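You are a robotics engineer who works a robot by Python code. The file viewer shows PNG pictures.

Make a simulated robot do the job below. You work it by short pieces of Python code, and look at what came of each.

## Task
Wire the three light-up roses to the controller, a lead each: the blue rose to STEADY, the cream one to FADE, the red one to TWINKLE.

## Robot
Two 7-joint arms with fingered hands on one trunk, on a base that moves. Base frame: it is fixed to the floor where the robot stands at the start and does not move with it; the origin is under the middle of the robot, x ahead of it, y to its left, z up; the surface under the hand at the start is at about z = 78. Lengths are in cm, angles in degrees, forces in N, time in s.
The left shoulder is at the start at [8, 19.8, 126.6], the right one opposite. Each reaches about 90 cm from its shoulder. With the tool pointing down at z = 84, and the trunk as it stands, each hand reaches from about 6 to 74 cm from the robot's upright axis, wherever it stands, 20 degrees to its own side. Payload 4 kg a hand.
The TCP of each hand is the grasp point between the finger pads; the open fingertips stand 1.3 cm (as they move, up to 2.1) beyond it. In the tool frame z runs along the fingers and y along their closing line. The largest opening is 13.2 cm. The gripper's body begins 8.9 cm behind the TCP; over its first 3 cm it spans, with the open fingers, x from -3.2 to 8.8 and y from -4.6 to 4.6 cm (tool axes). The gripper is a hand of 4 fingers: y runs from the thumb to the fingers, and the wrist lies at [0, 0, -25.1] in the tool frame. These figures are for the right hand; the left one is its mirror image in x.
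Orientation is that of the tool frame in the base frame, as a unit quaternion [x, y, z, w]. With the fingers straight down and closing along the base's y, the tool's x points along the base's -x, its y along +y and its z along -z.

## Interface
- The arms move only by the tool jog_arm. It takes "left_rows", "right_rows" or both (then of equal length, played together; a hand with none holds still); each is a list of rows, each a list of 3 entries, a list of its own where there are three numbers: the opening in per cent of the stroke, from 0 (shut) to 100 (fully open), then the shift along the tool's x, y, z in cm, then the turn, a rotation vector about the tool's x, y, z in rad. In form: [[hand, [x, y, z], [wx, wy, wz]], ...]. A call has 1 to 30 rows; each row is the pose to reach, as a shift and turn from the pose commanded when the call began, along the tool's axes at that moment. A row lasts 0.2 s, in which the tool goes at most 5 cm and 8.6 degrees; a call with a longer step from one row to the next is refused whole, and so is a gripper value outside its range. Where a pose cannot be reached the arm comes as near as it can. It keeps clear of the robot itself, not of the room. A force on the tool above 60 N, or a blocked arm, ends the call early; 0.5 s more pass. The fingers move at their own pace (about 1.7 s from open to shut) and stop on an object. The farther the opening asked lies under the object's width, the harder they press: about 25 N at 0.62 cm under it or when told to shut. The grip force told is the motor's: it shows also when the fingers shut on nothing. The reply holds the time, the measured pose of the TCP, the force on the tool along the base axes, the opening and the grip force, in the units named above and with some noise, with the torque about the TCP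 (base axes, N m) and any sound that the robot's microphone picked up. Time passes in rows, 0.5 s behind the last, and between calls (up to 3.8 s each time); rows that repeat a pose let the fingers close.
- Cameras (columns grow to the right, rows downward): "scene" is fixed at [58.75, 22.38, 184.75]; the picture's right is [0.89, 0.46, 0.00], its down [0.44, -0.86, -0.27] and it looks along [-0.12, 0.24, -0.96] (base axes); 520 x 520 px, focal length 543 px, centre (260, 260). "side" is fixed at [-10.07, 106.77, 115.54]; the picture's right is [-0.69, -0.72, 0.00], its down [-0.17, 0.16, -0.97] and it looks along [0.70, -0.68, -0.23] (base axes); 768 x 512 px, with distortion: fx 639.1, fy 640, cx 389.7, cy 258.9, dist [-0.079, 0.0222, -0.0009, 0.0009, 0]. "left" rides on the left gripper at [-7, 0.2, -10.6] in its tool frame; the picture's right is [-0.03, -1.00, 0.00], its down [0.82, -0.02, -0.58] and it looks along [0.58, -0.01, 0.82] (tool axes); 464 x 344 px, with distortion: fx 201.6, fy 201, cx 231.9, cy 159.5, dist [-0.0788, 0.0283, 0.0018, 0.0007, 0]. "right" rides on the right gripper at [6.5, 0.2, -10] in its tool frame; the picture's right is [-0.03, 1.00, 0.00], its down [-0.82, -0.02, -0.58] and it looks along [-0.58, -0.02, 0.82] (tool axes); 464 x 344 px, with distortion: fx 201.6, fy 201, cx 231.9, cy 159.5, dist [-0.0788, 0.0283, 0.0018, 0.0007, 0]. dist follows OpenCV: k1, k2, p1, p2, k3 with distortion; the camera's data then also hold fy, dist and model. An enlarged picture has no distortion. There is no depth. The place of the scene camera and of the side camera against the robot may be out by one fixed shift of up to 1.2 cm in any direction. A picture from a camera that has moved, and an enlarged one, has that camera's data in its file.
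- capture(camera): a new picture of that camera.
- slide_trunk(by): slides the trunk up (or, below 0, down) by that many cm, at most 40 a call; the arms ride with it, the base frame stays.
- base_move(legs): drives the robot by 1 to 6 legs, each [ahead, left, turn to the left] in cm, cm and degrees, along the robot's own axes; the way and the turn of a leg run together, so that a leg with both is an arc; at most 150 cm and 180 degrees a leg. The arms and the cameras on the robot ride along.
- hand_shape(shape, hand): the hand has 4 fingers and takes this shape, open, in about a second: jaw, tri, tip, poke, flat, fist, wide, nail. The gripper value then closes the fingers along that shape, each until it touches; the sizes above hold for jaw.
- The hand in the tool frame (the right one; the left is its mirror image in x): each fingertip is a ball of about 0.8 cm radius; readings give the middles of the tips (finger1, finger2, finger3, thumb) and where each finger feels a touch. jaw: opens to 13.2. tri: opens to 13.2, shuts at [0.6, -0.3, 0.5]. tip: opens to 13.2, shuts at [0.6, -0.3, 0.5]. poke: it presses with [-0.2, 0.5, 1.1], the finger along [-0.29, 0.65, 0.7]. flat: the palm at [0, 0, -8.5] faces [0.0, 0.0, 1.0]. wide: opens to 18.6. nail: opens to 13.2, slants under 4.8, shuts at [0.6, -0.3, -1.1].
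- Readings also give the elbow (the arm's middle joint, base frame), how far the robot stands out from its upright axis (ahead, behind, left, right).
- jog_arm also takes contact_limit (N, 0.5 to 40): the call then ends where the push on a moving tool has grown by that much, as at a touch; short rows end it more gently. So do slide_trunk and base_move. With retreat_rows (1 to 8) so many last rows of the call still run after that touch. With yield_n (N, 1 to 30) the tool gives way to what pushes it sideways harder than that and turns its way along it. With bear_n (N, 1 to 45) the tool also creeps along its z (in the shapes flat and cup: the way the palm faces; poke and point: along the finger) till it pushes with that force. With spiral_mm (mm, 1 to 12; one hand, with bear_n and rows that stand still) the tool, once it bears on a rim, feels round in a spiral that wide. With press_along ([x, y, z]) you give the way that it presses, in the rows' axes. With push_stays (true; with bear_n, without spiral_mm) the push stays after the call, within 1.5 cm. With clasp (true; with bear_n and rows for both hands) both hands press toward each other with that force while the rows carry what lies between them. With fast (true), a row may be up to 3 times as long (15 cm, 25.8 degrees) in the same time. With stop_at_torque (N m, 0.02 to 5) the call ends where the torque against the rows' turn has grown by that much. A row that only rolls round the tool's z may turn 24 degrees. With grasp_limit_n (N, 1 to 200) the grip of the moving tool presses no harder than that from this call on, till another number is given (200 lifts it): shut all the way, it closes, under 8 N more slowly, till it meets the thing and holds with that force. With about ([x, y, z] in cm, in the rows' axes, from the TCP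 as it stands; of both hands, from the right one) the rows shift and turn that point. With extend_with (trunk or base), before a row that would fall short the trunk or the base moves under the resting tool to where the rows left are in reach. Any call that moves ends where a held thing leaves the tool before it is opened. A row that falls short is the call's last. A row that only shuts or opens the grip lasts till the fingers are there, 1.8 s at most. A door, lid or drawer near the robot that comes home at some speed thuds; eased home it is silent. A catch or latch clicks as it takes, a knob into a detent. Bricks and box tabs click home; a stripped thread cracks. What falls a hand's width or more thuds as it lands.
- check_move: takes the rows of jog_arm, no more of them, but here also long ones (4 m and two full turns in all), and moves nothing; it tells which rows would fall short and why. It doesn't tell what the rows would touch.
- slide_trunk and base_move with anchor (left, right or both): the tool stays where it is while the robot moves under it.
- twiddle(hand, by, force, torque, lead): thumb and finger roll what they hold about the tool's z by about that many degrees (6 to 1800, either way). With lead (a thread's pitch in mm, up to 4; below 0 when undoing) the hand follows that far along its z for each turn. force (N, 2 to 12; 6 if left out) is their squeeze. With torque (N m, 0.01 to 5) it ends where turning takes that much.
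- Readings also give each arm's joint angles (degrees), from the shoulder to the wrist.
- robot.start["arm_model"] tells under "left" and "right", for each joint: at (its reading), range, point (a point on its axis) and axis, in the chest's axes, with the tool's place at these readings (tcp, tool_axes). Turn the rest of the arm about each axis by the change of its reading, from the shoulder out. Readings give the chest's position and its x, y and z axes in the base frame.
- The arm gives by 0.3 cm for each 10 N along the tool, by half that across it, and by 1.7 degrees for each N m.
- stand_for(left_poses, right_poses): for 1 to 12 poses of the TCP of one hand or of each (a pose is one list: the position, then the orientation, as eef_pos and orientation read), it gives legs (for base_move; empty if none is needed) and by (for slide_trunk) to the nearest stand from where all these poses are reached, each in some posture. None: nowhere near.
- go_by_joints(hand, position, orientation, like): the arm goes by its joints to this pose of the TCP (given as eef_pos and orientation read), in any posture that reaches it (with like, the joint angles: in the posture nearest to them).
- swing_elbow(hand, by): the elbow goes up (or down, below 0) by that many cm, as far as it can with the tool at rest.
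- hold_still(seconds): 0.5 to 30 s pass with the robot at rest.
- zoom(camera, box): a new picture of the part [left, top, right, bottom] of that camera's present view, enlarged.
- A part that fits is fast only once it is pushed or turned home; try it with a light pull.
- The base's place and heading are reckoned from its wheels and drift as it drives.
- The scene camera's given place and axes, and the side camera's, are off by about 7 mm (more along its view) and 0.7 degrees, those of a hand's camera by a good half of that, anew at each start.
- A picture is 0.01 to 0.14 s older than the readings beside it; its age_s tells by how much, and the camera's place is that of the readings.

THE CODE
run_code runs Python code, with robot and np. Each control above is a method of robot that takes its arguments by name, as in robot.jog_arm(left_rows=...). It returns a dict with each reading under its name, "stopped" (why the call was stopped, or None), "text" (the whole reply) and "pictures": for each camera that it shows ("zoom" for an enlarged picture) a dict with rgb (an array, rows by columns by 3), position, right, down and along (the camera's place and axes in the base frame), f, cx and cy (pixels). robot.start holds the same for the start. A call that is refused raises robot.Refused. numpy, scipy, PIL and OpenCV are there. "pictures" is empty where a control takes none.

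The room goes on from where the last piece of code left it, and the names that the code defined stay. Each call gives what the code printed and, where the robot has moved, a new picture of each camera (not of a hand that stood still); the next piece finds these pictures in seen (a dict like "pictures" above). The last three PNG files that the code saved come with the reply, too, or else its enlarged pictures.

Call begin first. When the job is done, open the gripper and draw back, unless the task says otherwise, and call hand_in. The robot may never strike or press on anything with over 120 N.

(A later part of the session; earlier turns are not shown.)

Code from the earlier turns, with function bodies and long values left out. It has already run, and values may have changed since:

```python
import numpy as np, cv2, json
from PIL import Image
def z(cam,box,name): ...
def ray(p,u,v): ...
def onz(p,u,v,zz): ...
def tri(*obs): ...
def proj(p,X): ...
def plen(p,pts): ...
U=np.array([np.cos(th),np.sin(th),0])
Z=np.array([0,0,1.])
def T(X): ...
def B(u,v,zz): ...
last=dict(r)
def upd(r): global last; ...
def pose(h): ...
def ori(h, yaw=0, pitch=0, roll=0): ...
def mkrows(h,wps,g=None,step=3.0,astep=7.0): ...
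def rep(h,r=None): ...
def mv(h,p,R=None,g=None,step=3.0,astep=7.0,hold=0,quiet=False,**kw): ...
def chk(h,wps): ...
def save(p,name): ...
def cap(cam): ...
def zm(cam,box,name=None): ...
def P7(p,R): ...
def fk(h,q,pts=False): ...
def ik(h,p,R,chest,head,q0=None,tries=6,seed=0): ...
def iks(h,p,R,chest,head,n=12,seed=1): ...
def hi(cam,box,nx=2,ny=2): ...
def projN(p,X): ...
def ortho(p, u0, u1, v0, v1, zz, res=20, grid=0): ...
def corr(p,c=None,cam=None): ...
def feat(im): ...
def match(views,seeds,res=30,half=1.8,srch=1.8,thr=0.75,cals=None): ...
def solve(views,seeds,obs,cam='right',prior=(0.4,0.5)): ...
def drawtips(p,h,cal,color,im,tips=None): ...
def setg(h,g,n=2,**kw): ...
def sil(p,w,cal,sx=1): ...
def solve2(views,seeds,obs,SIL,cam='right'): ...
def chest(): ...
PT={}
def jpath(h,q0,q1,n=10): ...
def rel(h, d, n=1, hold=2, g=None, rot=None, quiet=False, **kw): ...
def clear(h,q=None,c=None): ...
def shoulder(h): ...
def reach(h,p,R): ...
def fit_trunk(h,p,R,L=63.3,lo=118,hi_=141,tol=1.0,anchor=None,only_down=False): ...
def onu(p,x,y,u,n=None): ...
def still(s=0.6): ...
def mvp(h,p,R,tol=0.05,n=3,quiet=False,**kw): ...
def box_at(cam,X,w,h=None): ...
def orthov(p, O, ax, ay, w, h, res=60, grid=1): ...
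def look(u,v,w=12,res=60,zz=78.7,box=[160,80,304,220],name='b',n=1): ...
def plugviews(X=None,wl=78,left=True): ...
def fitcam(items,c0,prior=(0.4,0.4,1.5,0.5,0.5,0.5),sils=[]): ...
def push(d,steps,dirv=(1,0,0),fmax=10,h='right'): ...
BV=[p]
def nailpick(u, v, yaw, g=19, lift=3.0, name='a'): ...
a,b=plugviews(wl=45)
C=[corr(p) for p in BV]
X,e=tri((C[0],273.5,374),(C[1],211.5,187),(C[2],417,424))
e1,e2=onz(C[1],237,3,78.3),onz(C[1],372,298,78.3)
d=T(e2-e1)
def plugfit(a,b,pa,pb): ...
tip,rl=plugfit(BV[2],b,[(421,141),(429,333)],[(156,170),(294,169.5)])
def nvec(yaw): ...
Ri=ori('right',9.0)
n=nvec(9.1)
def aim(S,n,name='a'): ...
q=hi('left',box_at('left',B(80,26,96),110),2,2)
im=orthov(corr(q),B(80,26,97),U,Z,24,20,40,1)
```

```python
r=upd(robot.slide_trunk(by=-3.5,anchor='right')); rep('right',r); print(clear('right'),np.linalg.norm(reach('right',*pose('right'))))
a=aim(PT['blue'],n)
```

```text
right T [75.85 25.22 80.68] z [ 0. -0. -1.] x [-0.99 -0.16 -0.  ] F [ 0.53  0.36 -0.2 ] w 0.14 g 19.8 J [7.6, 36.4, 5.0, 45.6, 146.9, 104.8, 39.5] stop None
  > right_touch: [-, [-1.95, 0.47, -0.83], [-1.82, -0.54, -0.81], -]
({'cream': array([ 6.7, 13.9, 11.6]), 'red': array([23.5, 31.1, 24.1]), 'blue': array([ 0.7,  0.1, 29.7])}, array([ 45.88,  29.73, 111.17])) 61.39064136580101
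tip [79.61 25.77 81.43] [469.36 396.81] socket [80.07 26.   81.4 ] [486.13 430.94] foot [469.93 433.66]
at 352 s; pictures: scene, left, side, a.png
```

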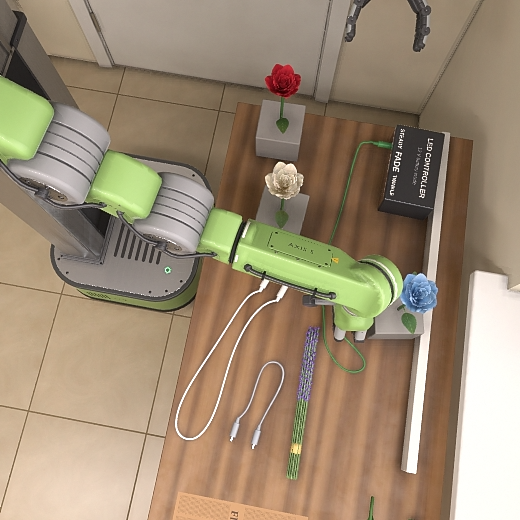

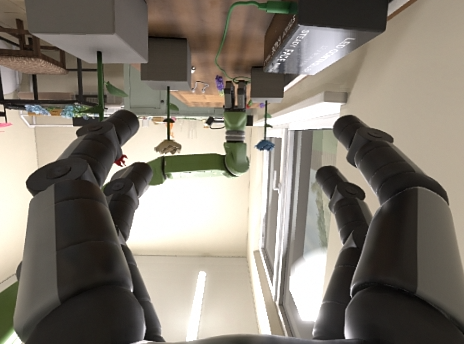

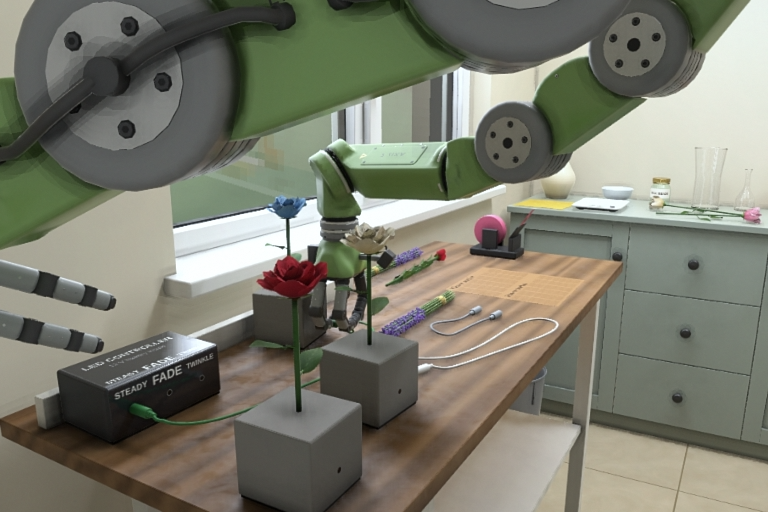

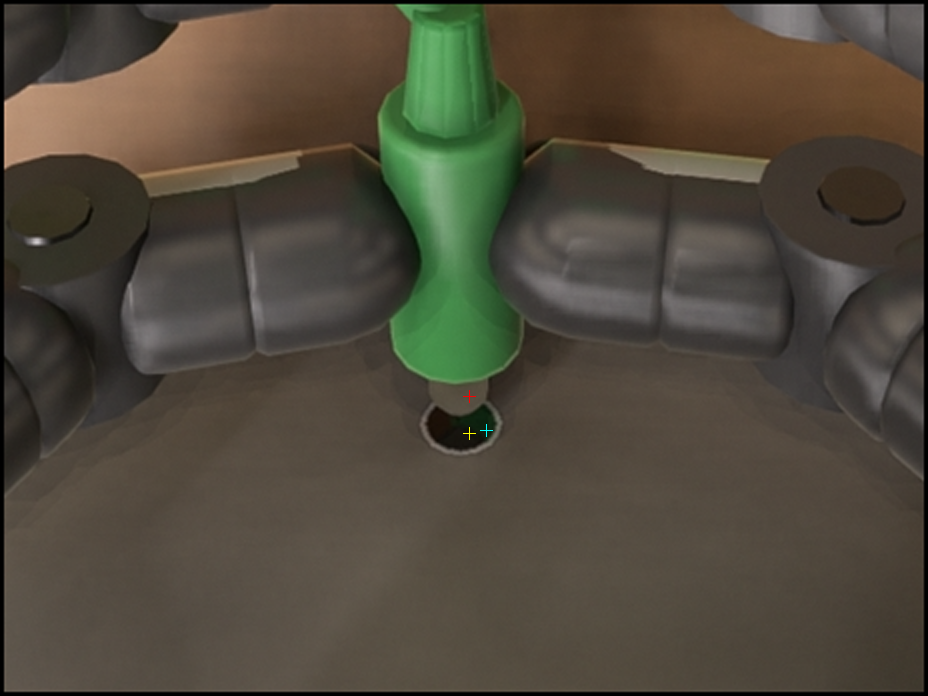

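```python
def push(d,steps,yaw=0,fmax=10,h='right',after=1):
    dirv=np.array([np.cos(np.radians(yaw)),np.sin(np.radians(yaw)),0]); snapped=None
    for i in range(steps):
        r=rel(h,dirv*d,2,3,quiet=True)
        F=T(r.get(h+'_mean force',r[h+'_wrist_force']))
        ex=[l for l in r['text'].split('\n') if not any(l.startswith(s) for s in ('t:','left_','right_','trunk travel','robot x','stands out','chest','left joints','right joints'))]
        print(i,T(pose(h)[0]),'F',F,'g',last[h+'_gripper_force'],ex,r['stopped'] or '')
        if any('snap' in l or 'click' in l for l in ex): snapped=i
        if np.linalg.norm(F)>fmax or r['stopped'] or (snapped is not None and i>=snapped+after): break
    return snapped is not None
r=rel('right',[0,0,-0.06],1,1,quiet=True)
push(0.2,7,9.1,fmax=7)
a=aim(PT['blue'],n)
```

```text
0 [76.07 25.39 80.54] F [-0.24  0.25  0.2 ] g 20.0 [] 
1 [76.26 25.37 80.69] F [-1.41 -0.39  0.17] g 19.4 [] 
2 [76.34 25.29 80.58] F [-2.97  0.61  0.35] g 20.1 [] 
3 [76.49 25.41 80.6 ] F [-4.54 -0.51  0.48] g 19.5 [] 
4 [76.52 25.47 80.5 ] F [-6.15 -0.85  1.09] g 19.9 [] 
5 [76.68 25.34 80.41] F [-8.84 -1.46  1.5 ] g 20.6 [] 
tip [80.47 25.9  81.19] [458.72 387.08] socket [80.07 26.   81.4 ] [476.98 375.54] foot [458.05 358.77]
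at 360 s; pictures: scene, right, side, a.png
```

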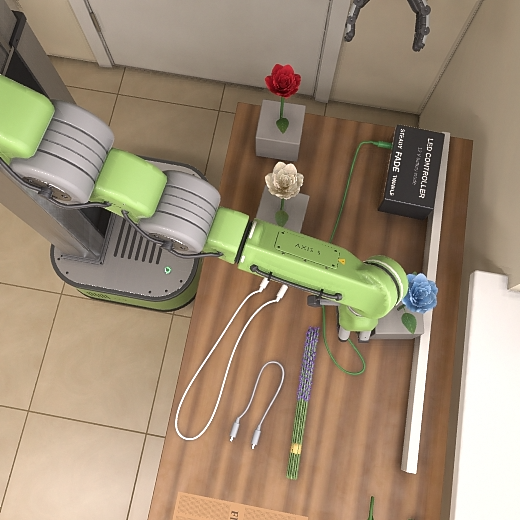

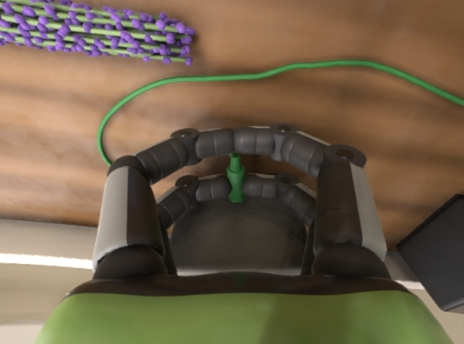

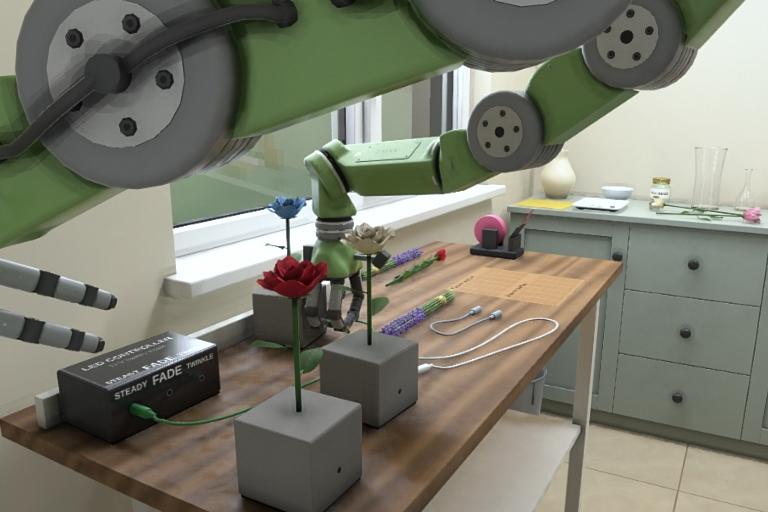

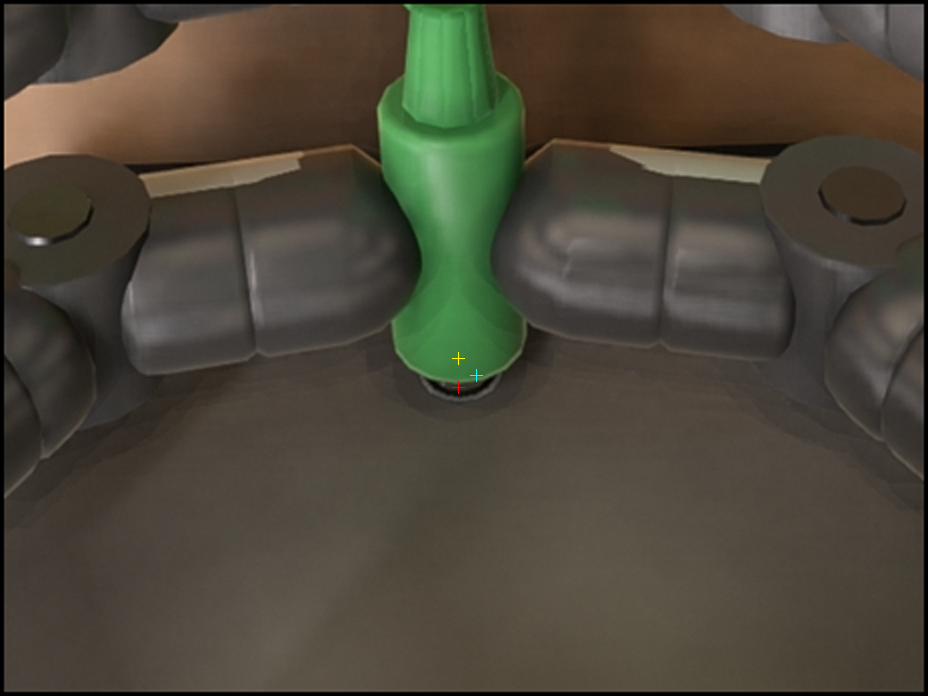

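```python
r=rel('right',[0,-0.04,0.12],1,2)
ok=push(0.2,7,9.1,fmax=16)
a=aim(PT['blue'],n); print(ok)
zm('left',box_at('left',B(79,26,83),50),'b')
```

```text
right T [76.68 25.33 80.45] z [-0. -0. -1.] x [-0.99 -0.16  0.  ] F [-7.71 -0.3   1.4 ] w 0.14 g 20.1 J [7.4, 40.8, 2.5, 41.1, 148.6, 101.4, 41.3] stop None
  > right_mean force: [-8.57, -3.57, 1.27]
  > right_touch: [-, [-1.78, 0.65, -0.87], [-1.75, -0.46, -0.86], -]
0 [77.05 25.46 80.5 ] F [-7.68 -1.07  0.04] g 19.8 ['heard: snap'] 
1 [77.12 25.51 80.45] F [-8.96 -0.68  0.82] g 20.0 [] 
tip [80.91 26.08 81.23] [480.37 382.35] socket [80.07 26.   81.4 ] [487.03 330.71] foot [479.64 317.26]
True
at 364 s; pictures: scene, right, side, a.png, b.png
```

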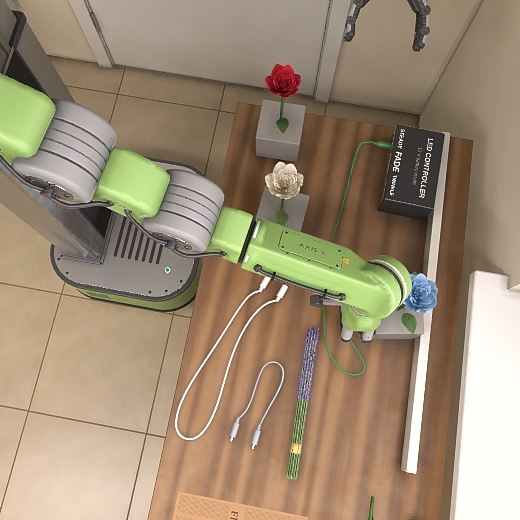

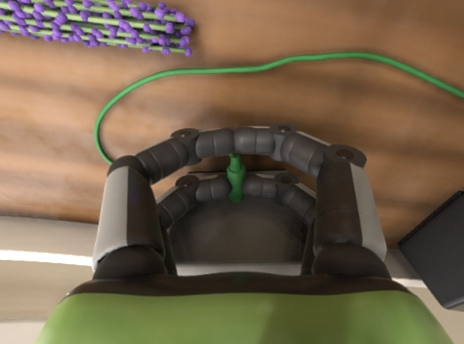

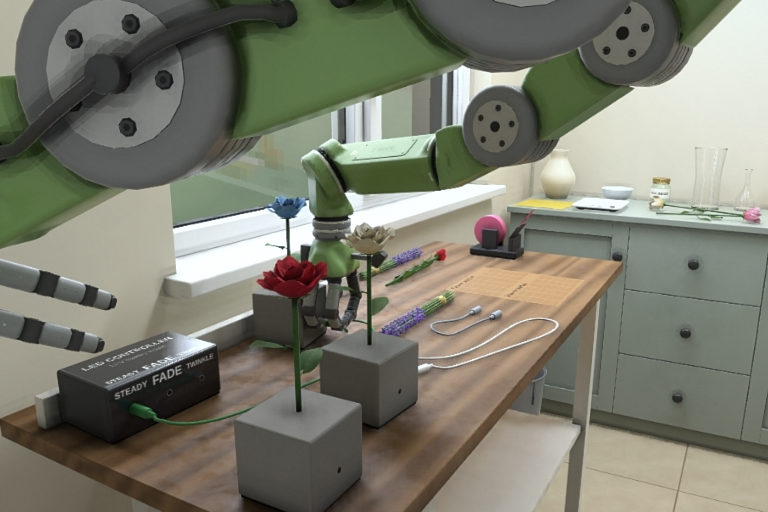

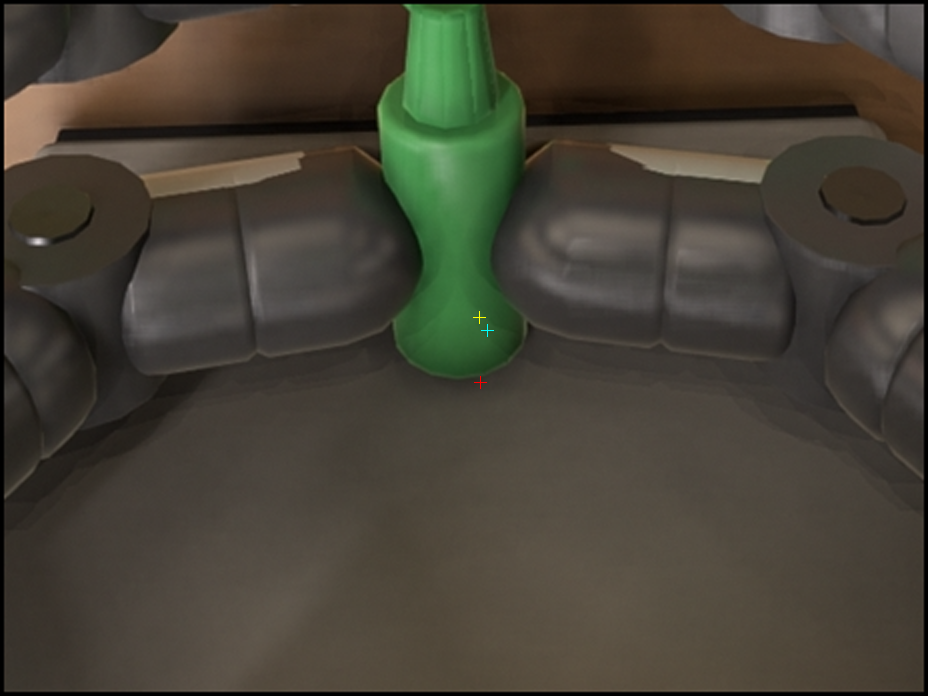

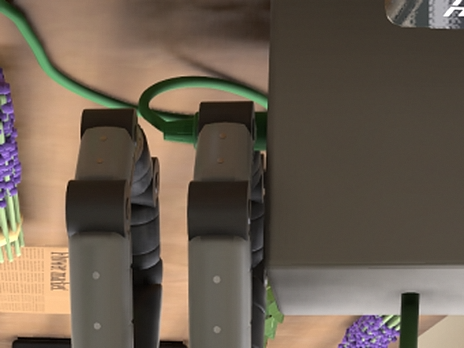

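```python
def finish(yaw,fseat=11.5,nseat=3,g=17):
    dirv=np.array([np.cos(np.radians(yaw)),np.sin(np.radians(yaw)),0]); u0=T(pose('right')[0])@dirv
    for i in range(nseat):
        r=rel('right',dirv*0.12,1,3,quiet=True); F=T(r.get('right_mean force',r['right_wrist_force'])); print('seat',T(pose('right')[0]),F)
        if -F@dirv>fseat or T(pose('right')[0])@dirv-u0>0.35: break
    for i in range(12):
        r=rel('right',-dirv*0.14,1,3,quiet=True); F=T(r.get('right_mean force',r['right_wrist_force'])); print('pull',T(pose('right')[0]),F,[l for l in r['text'].split('\n') if 'heard' in l])
        if F@dirv>1.5: break
    r=rel('right',dirv*0.1,1,2,quiet=True)
    r=setg('right',g,3); rep('right',r)
finish(9.1)
r=rel('right',[-0.6,-0.1,0],1,1,quiet=True)
r=rel('right',[-2.5,-0.4,3],4,2); print(clear('right'))
a=hi('right',[130,110,334,240],2,2); save(a,'a')
zm('left',box_at('left',B(78,26,82),50),'b')
```

```text
seat [77.14 25.51 80.43] [-12.37  -0.2    2.28]
pull [77.14 25.51 80.44] [-11.48  -0.43   1.74] []
pull [77.14 25.52 80.45] [-6.11 -0.84  0.55] []
pull [77.13 25.53 80.48] [-2.9  -0.45 -0.66] []
pull [77.09 25.53 80.49] [ 1.64  0.1  -1.02] []
right T [77.05 25.52 80.62] z [ 0. -0. -1.] x [-0.99 -0.16 -0.  ] F [ 0.46 -0.56 -0.1 ] w 2.23 g 0.1 J [7.3, 41.4, 2.2, 40.5, 148.6, 101.0, 41.7] stop None
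  > right_mean force: [0.4, 0.33, -0.05]
right T [74.02 25.01 83.64] z [ 0. -0. -1.] x [-0.99 -0.16 -0.  ] F [ 0.04 -0.22  0.7 ] w 2.23 g 0.1 J [8.2, 28.1, 12.7, 54.5, 140.8, 116.8, 32.8] stop None
  > right_mean force: [-0.09, 0.31, 0.19]
({'cream': array([ 7.4, 12.8, 12.5]), 'red': array([23.7, 30.4, 24.4]), 'blue': array([ 4.4,  2.1, 31.7])}, array([ 43.49,  29.89, 109.81]))
at 373 s; pictures: scene, right, side, a.png, b.png
```

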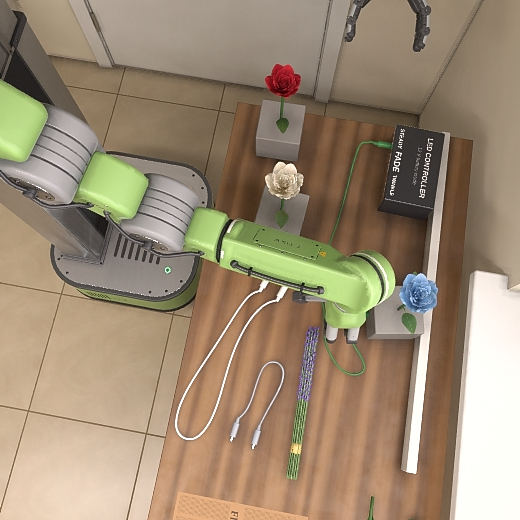

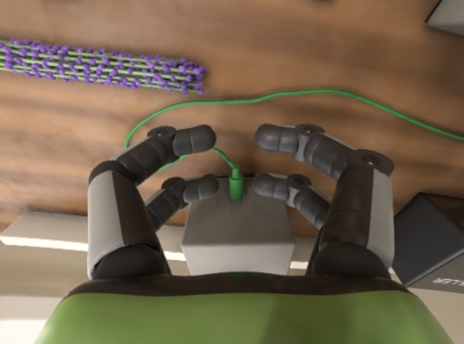

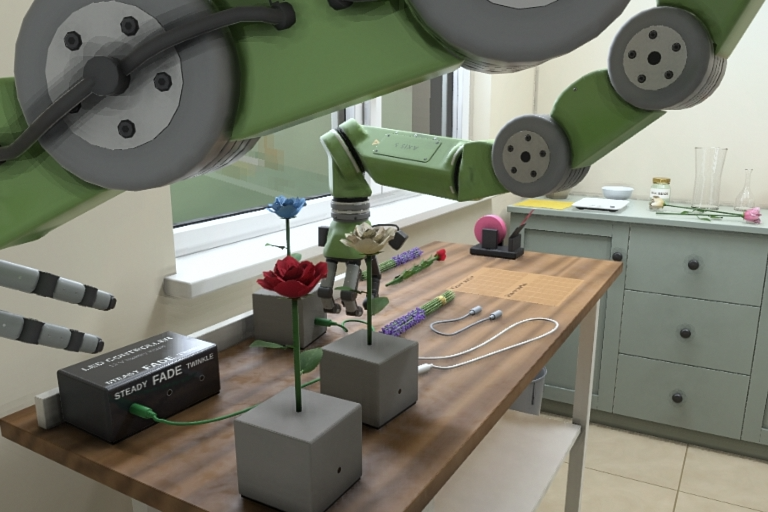

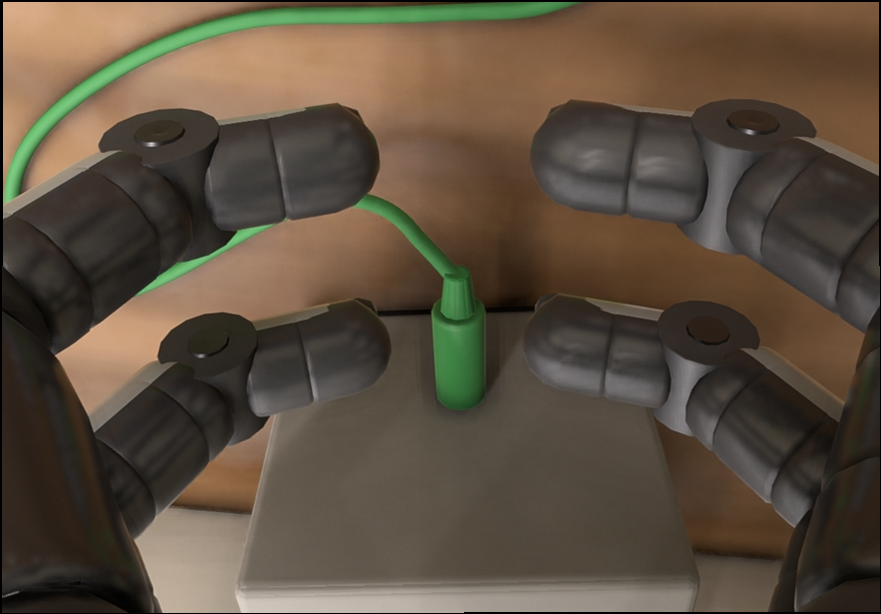

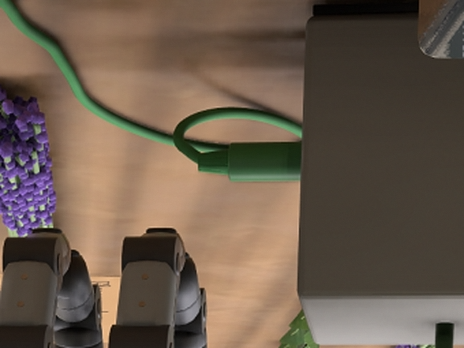

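```python
mv('right',B(68,22,89),ori('right',40),hold=1,quiet=True)
mv('right',B(64,24,88),ori('right',70),hold=1); print(clear('right'),T(chest()[0]))
r=upd(robot.hand_shape(shape='jaw',hand='right')); setg('right',17,2,grasp_limit_n=20)
mvp('right',B(62.7,26.5,82.5),ori('right',70)); print(clear('right'))
p=look(62.5,27.5,w=14,res=55,zz=78.63,box=[140,70,324,220],n=2)
```

```text
right T [63.86 24.14 88.02] z [-0. -0. -1.] x [-0.34 -0.94  0.  ] F [ 0.11 -0.66  0.4 ] w 2.22 g 0.1 J [11.5, -2.4, 40.4, 70.2, 127.0, 138.4, -45.4] stop None
({'cream': array([10.4,  9.6, 18.8]), 'red': array([25.6, 28.4, 28. ]), 'blue': array([14.8, 12.4, 40.2])}, array([ 34.31,  30.47, 107.03])) [ 14.62  53.12 134.8 ]
right T [62.69 26.72 82.53] z [ 0. -0. -1.] x [-0.34 -0.94  0.  ] F [ 0.49 -0.46 -1.1 ] w 2.25 g 0.1 J [8.4, -3.0, 31.8, 72.8, 134.9, 126.7, -34.2] stop None
  > right_mean force: [0.55, -0.41, -0.45]
({'cream': array([ 6.4,  6.8, 19.8]), 'red': array([23.1, 25.6, 28.1]), 'blue': array([13.2, 13.4, 42.1])}, array([ 32.32,  31.63, 105.28]))
at 384 s; pictures: scene, right, side, b.png
```

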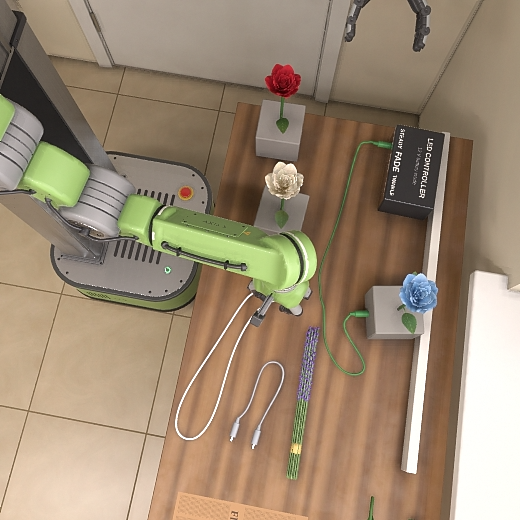

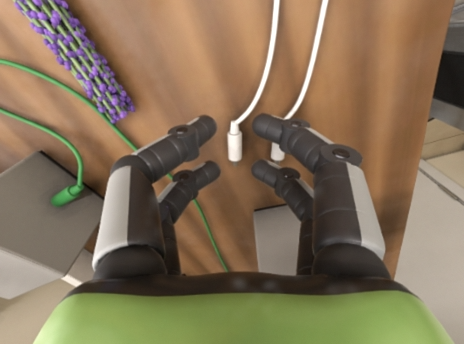

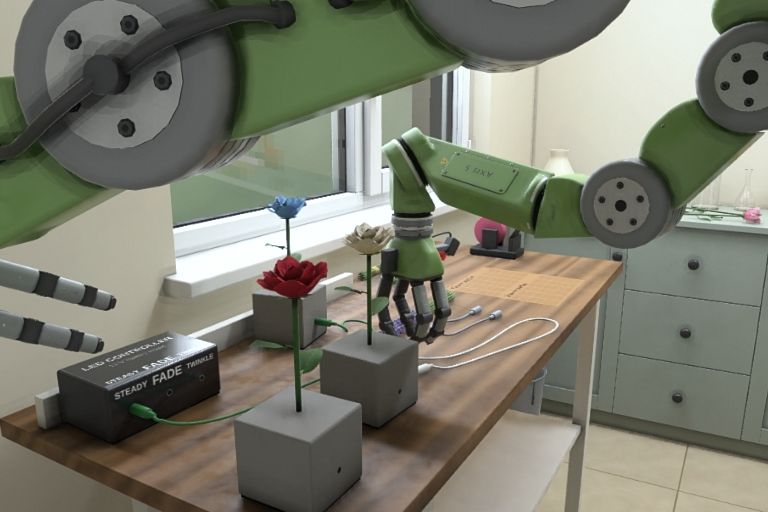

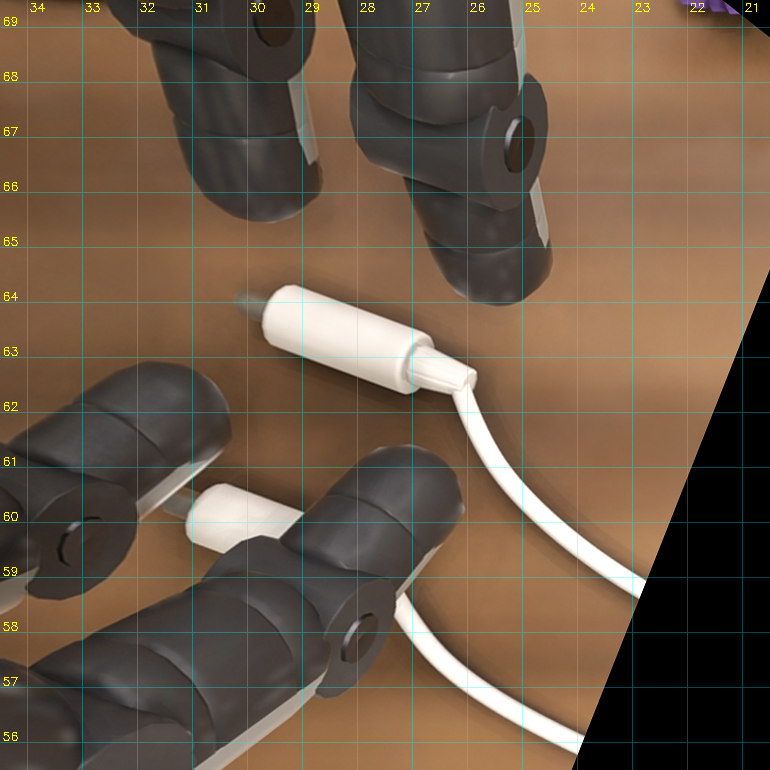

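```python
def jawdrag(u,v,yaw,d,n=10,rot=None,g=17,up=3):
    Rg=ori('right',yaw); setg('right',g,1)
    mvp('right',B(u,v,81.5),Rg,quiet=True,n=1); mvp('right',B(u,v,80.2),Rg,quiet=True,n=2)
    r=rel('right',[0,0,-0.9],9,2,contact_limit=2.5,quiet=True); rep('right')
    r=setg('right',4,4); rep('right',r)
    r=rel('right',[0,0,0.12],1,1,quiet=True)
    r=rel('right',list(d)+[0],n,1,rot=rot)
    p=hi('right',[180,100,294,220],1,1); save(p,'a')
    setg('right',17,2)
    r=rel('right',[0,0,up],3,2,quiet=True)
jawdrag(63.15,26.1,88,(4.0,1.2))
p=look(65,28,w=14,res=55,zz=78.63,box=[140,70,324,220],n=2)
```

```text
right T [63.31 26.21 79.55] z [ 0.  0. -1.] x [-0.03 -1.   -0.  ] F [ 0.15  0.16 -0.7 ] w 2.25 g 0.1 J [9.0, -0.5, 28.6, 68.2, 140.1, 118.5, -47.8] stop None
right T [63.31 26.31 79.8 ] z [ 0.    0.01 -1.  ] x [-0.03 -1.   -0.01] F [ 0.77 -0.23  3.7 ] w 0.87 g 12.7 J [9.1, -0.4, 28.8, 68.3, 140.1, 118.8, -48.0] stop None
  > right_mean force: [0.12, -0.12, 2.38]
  > right_touch: [-, [-1.95, 0.57, 0.9], [-1.99, -0.48, 0.91], -]
right T [67.35 27.41 79.82] z [-0.  0. -1.] x [-0.03 -1.   -0.  ] F [-0.76 -0.09  2.  ] w 0.47 g 0.0 J [6.8, 8.9, 24.9, 60.6, 141.9, 115.7, -44.1] stop None
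  > right_touch: [-, [-1.84, 0.56, 1.03], [-1.88, -0.54, 0.98], -]
at 398 s; pictures: scene, right, side, a.png, b.png
```

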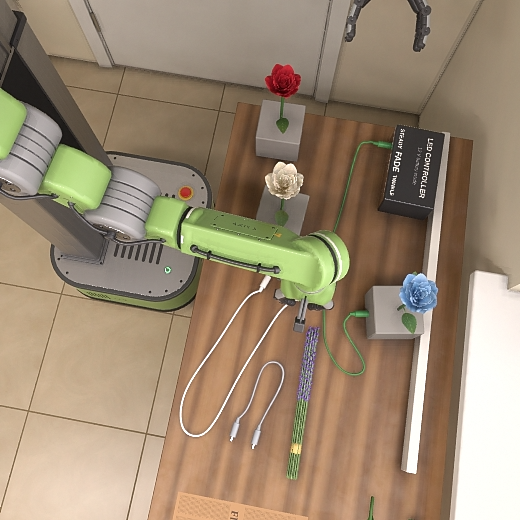

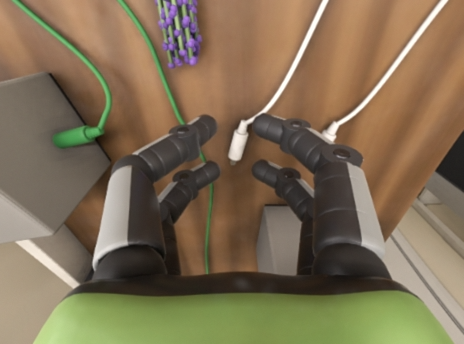

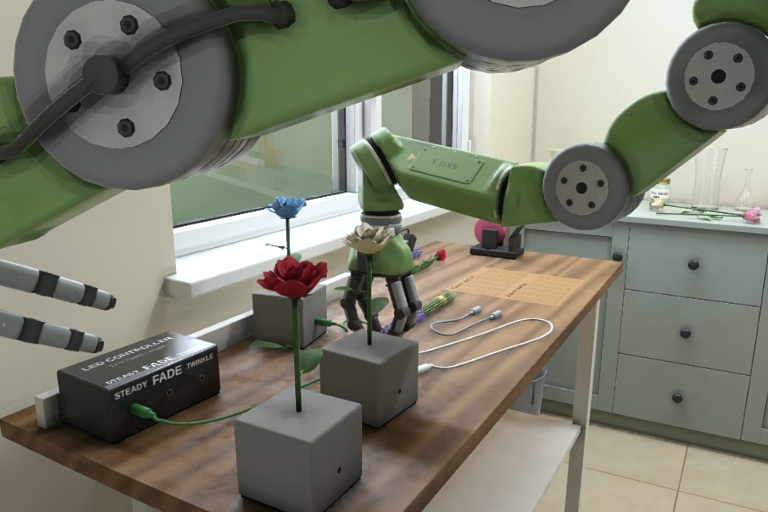

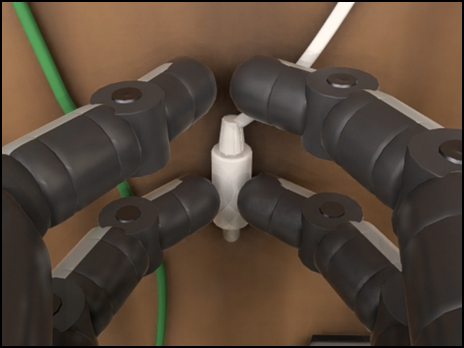

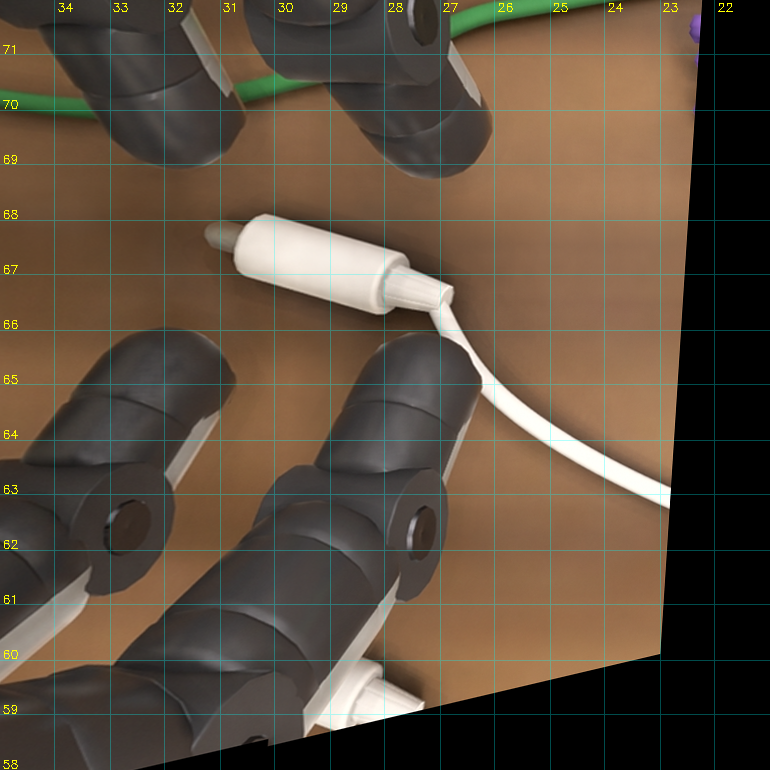

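```python
mv('right',B(67,25,86),ori('right',88),hold=1,quiet=True)
r=upd(robot.slide_trunk(by=4))
r=upd(robot.hand_shape(shape='nail',hand='right'))
nailpick(67.02,27.0,87,g=17)
print(clear('right'),T(chest()[0]))
```

```text
reach 57.88065388801712 {'cream': array([ 4.9,  7.8, 16.9]), 'red': array([22.5, 26.4, 26.4]), 'blue': array([ 7.7,  8.9, 37.9])}
right T [67.05 27.11 77.76] z [-0.01  0.   -1.  ] x [-0.06 -1.   -0.  ] F [-0.19  0.06  0.4 ] w 2.2 g 0.1 J [7.2, 12.9, 17.6, 54.1, 148.4, 102.0, -36.6] stop stopped in row 12 (right hand): the force on the tool changed by as much as was asked; the commanded pose now lies on the row's line, as far along as the tool got
  > stopped in row 12 (right hand): the force on the tool changed by as much as was asked; the commanded pose now lies on the row's line, as far along as the tool got
right T [67.06 27.08 77.8 ] z [-0. -0. -1.] x [-0.06 -1.    0.  ] F [-0.96  0.29  2.1 ] w 0.02 g 5.4 J [7.2, 12.8, 17.6, 54.1, 148.4, 102.0, -36.6] stop None
  > right_mean force: [-0.8, -0.04, 3.53]
  > right_touch: [-, [-1.78, 0.47, -0.93], [-1.86, -0.6, -0.89], -]
right T [67.2  27.03 80.67] z [-0.  0. -1.] x [-0.06 -1.   -0.  ] F [-0.11  0.66 -0.6 ] w 0.02 g 20.6 J [7.2, 10.3, 21.9, 57.4, 145.1, 109.1, -40.1] stop None
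  > right_mean force: [-0.04, -0.56, -0.08]
  > right_touch: [-, [-1.85, 0.51, -0.96], [-1.94, -0.49, -0.93], -]
[[1.75, 0.5, -1.07], [-1.8, 1.12, -1.23], [-1.87, -1.07, -1.18], [1.93, -0.53, -0.95]]
({'cream': array([ 5.6,  7.7, 17.1]), 'red': array([22.8, 26.3, 26.5]), 'blue': array([ 8.2,  8.8, 38.1])}, array([ 36.99,  31.09, 109.86])) [ 14.64  53.17 138.64]
at 416 s; pictures: scene, right, left, side, a.png
```

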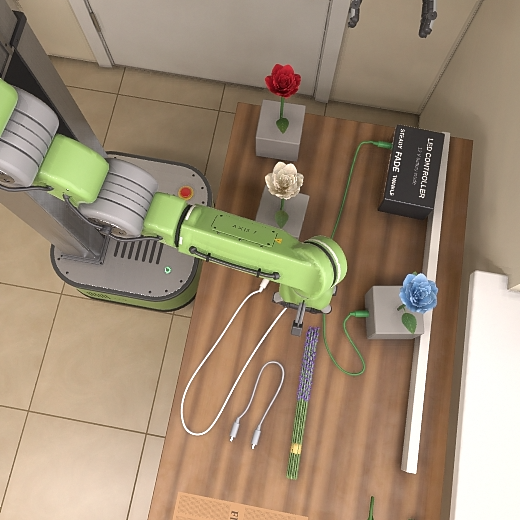

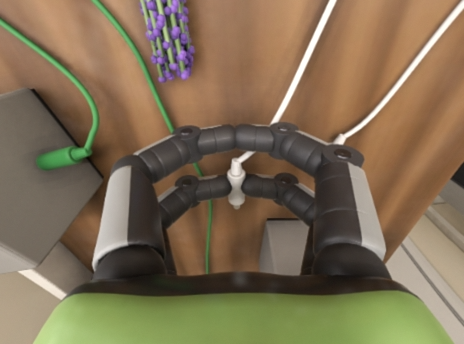

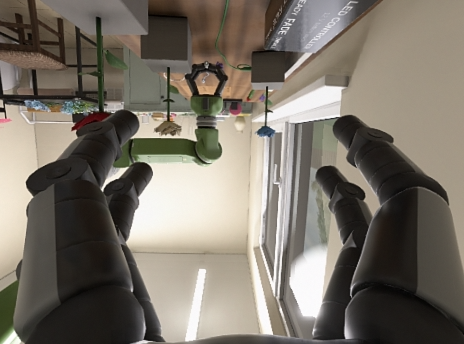

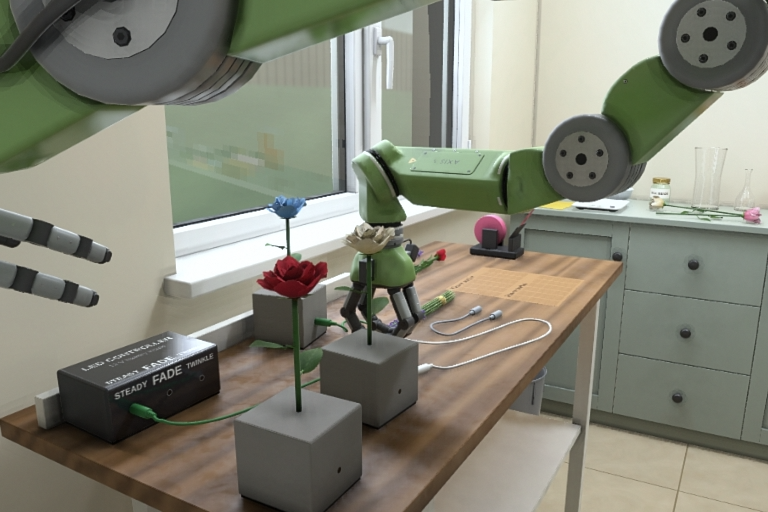

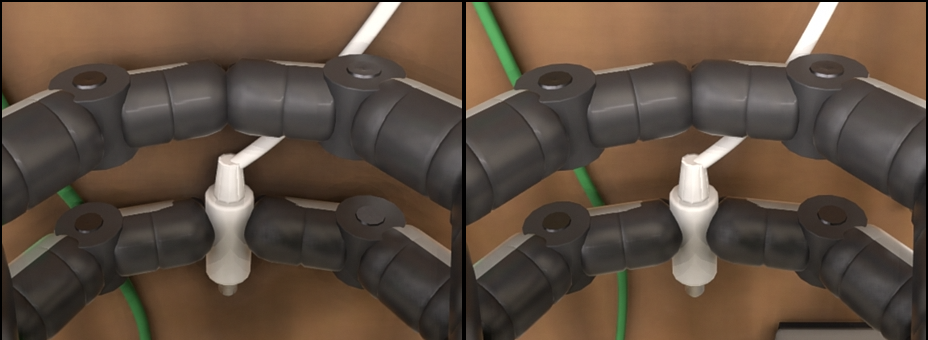

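```python
mv('right',B(73.5,34,83),ori('right',90),step=1.5,hold=1); print(clear('right'))
mv('right',B(73.3,43,83),ori('right',90),step=1.5,hold=1,quiet=True); print(clear('right'))
mv('right',B(72.7,53,83),ori('right',90),step=1.5,hold=1); print(clear('right'))
r=upd(robot.slide_trunk(by=-4,anchor='right'))
mv('right',B(72.6,56,82.5),ori('right',45),step=1.5,astep=5,hold=1,quiet=True)
mv('right',B(73.5,57,82),ori('right',-3),step=1.5,astep=5,hold=1); print(clear('right'),T(chest()[0])); rep('left')
```

```text
right T [73.5  33.93 83.13] z [-0.  0. -1.] x [ 0.01 -1.   -0.  ] F [-0.34 -0.11 -0.2 ] w 0.02 g 20.4 J [-1.4, 24.5, 16.8, 46.7, 146.5, 106.4, -33.5] stop None
  > right_touch: [-, [-1.81, 0.51, -0.79], [-1.92, -0.49, -0.83], -]
({'cream': array([ 3.9,  6.3, 13.1]), 'red': array([18.8, 22.4, 22.9]), 'blue': array([ 5.9,  4.8, 33.5])}, array([ 42.92,  33.43, 113.17]))
({'cream': array([ 2.4,  3.6, 12.1]), 'red': array([12.6, 14.7, 19.9]), 'blue': array([11.7, 11.5, 34.1])}, array([ 43.23,  37.28, 113.63]))
right T [72.7  52.94 83.12] z [-0.   -0.01 -1.  ] x [ 0.01 -1.    0.01] F [ 0.94  0.34 -0.2 ] w 0.02 g 20.1 J [-22.1, 36.0, 8.9, 38.3, 149.0, 100.0, -9.8] stop None
  > right_touch: [-, [-1.8, 0.48, -0.92], [-1.9, -0.52, -0.87], -]
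({'cream': array([ 4.3,  7.3, 12.2]), 'red': array([ 6.8,  8.1, 17. ]), 'blue': array([20.1, 20.4, 34.9])}, array([ 44.69,  42.14, 115.8 ]))
right T [73.73 57.1  81.94] z [-0.01 -0.   -1.  ] x [-1.    0.05  0.01] F [0.91 0.25 0.2 ] w 0.02 g 20.4 J [-25.6, 46.6, -0.7, 37.7, 148.8, 100.8, 86.5] stop None
  > right_touch: [-, [-1.8, 0.52, -0.89], [-1.85, -0.43, -0.8], -]
({'cream': array([ 4.4, 10.9, 10. ]), 'red': array([ 4.5,  7.6, 13.8]), 'blue': array([23. , 23.8, 33.8])}, array([ 46.43,  44.47, 114.28])) [ 14.67  53.23 134.84]
left T [74.47 74.77 98.02] z [-0.   -0.88 -0.47] x [ 0.   -0.47  0.88] F [ 0.29 -1.13 -0.1 ] w 11.18 g 0.1 J [25.8, 38.9, 19.6, 26.9, 112.7, -140.9, -142.0] stop None
at 429 s; pictures: scene, right, left, side
```

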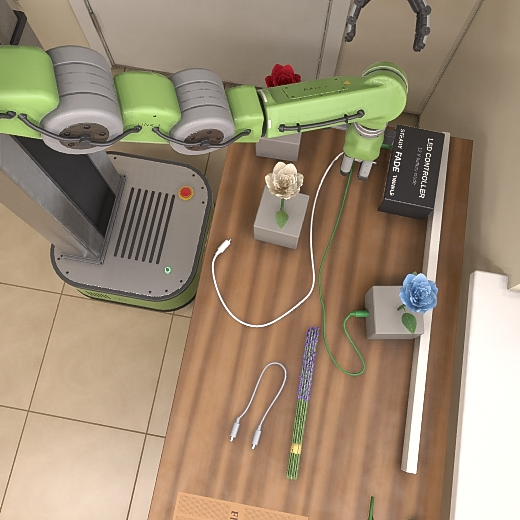

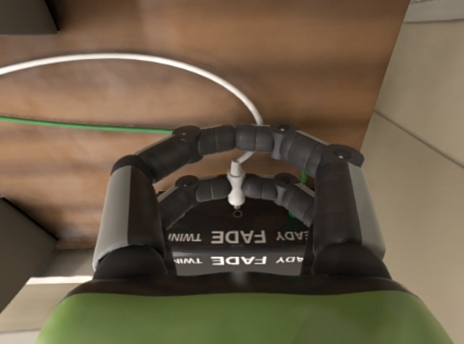

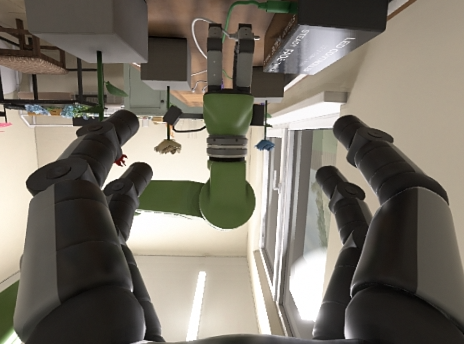

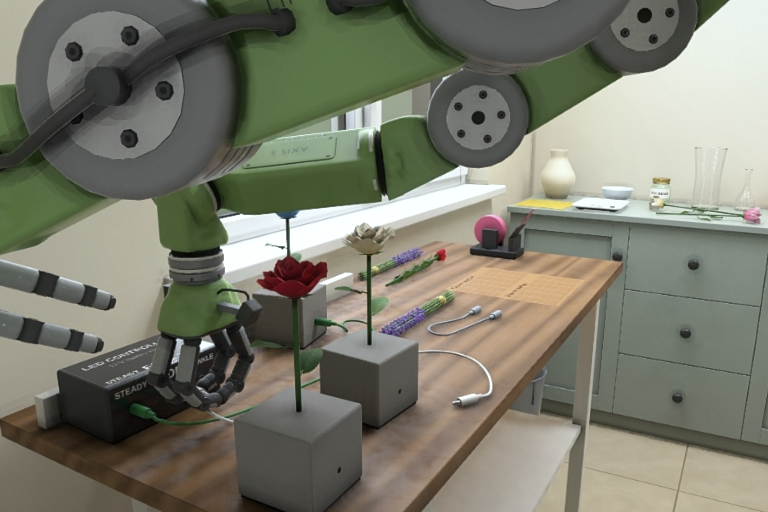

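```python
Ri=ori('right',-3)
r=upd(robot.slide_trunk(by=-4,anchor='right'))
mvp('right',B(74.8,56.95,80.9),Ri,n=1,quiet=True); print(clear('right'))
r=upd(robot.slide_trunk(by=-4.5,anchor='right')); print(clear('right'),T(chest()[0])); rep('left')
mvp('right',B(75,56.95,80.6),Ri); print(clear('right'),np.linalg.norm(reach('right',B(77.6,56.8,80.5),Ri)))
a,b=plugviews(); save(a,'a'); save(b,'b')
```

```text
({'cream': array([ 2.2, 11.3,  7. ]), 'red': array([ 3.5,  8.7, 11.7]), 'blue': array([22. , 23.1, 32.4])}, array([ 46.7,  44.2, 110.5]))
({'cream': array([-0. , 11.2,  4.8]), 'red': array([ 2.1,  8.5, 10.1]), 'blue': array([22. , 23.2, 31.9])}, array([ 46.31,  44.14, 106.  ])) [ 14.65  53.35 126.62]
left T [74.44 74.74 89.52] z [-0.   -0.88 -0.47] x [ 0.   -0.47  0.88] F [0.62 0.34 0.3 ] w 11.18 g 0.0 J [25.8, 39.8, 16.7, 29.2, 113.1, -141.3, -141.4] stop None
right T [75.13 56.9  80.85] z [-0.01  0.   -1.  ] x [-1.    0.05  0.01] F [ 0.32  0.01 -1.  ] w 0.02 g 20.0 J [-24.7, 46.6, 2.6, 46.1, 140.9, 117.4, 77.3] stop None
  > right_mean force: [0.03, 0.1, 0.31]
  > right_touch: [-, [-1.77, 0.5, -0.93], [-1.94, -0.4, -0.85], -]
({'cream': array([ 0.3, 11.8,  4.7]), 'red': array([2.4, 9.1, 9.8]), 'blue': array([21.9, 23.2, 31.4])}, array([ 47.05,  44.42, 106.93])) 63.851010941450674
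at 437 s; pictures: scene, right, left, side, a.png, b.png
```

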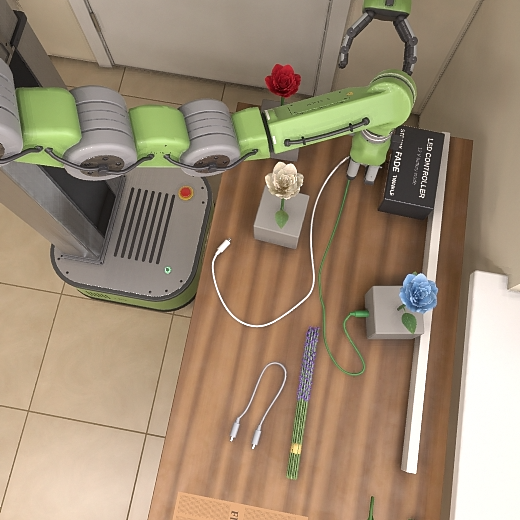

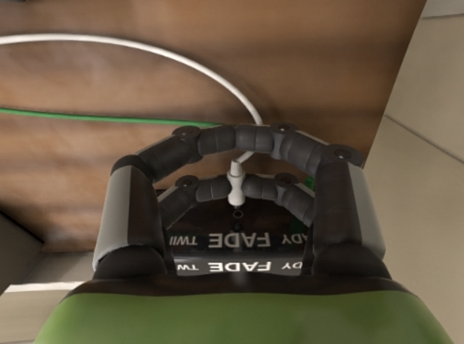

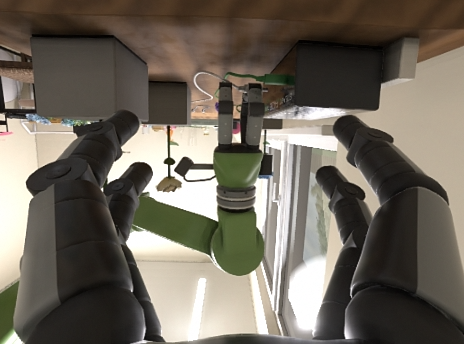

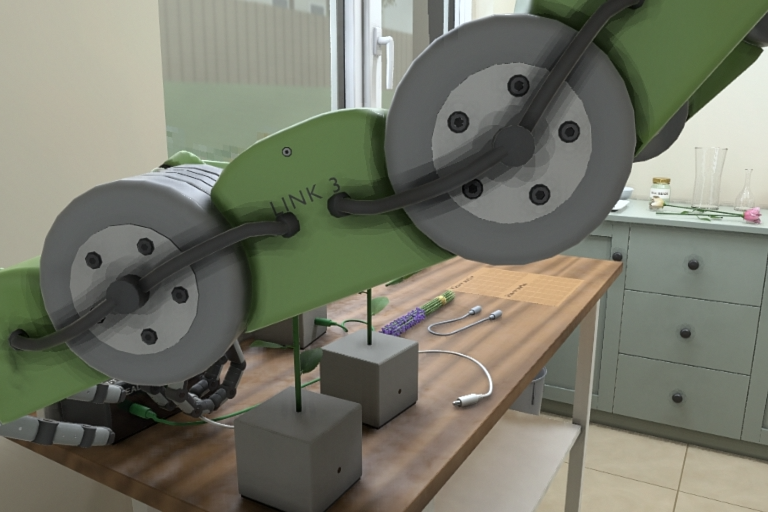

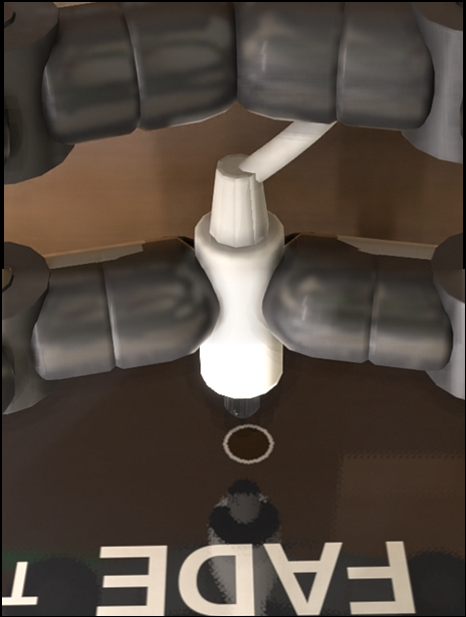

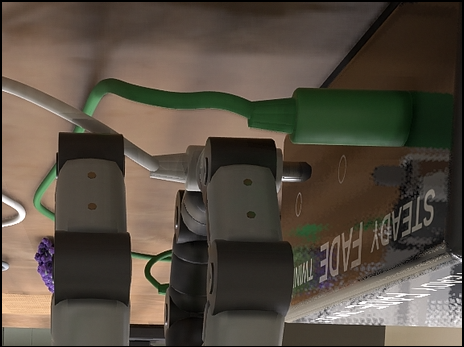

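```python
tip,rl=plugfit(a,b,[(236,166),(241,408)],[(153,166),(311,172)])
S,e=tri((corr(a),248.5,443.5),(corr(b),342.5,170)); print(T(S),e)
n=nvec(-3.1)
r=upd(robot.slide_trunk(by=-1.5,anchor='right'))
mvp('right',S-0.45*n-Ri.apply(tip),Ri,step=0.5); print(clear('right'))
a,b=plugviews(); save(a,'a'); save(b,'b')
P,R=a['pose']; print(T(P+R.apply(tip)))
```

```text
relief [74.85 56.91 81.59] [0.0, 0.0] [ 0.27  0.   -0.75]
tip [79.29 56.69 81.55] [0.04, 0.04] [-4.17 -0.   -0.75]
len 4.45 yaw -2.9 pitch -0.5
[80.17 56.75 81.48] [0.04, 0.04]
right T [75.46 57.17 80.87] z [ 0.  0. -1.] x [-1.    0.05  0.  ] F [-0.42 -0.71 -0.5 ] w 0.02 g 20.5 J [-24.8, 47.1, 3.0, 47.2, 139.3, 119.7, 76.0] stop None
  > right_mean force: [-0.21, -0.18, 0.0]
  > right_touch: [-, [-1.75, 0.53, -0.88], [-1.92, -0.45, -0.8], -]
({'cream': array([-0.1, 12. ,  4. ]), 'red': array([2.2, 9.4, 9.4]), 'blue': array([21.9, 23.1, 31.1])}, array([ 47.26,  44.41, 106.  ]))
[79.65 56.96 81.63]
at 442 s; pictures: scene, right, left, side, a.png, b.png
```

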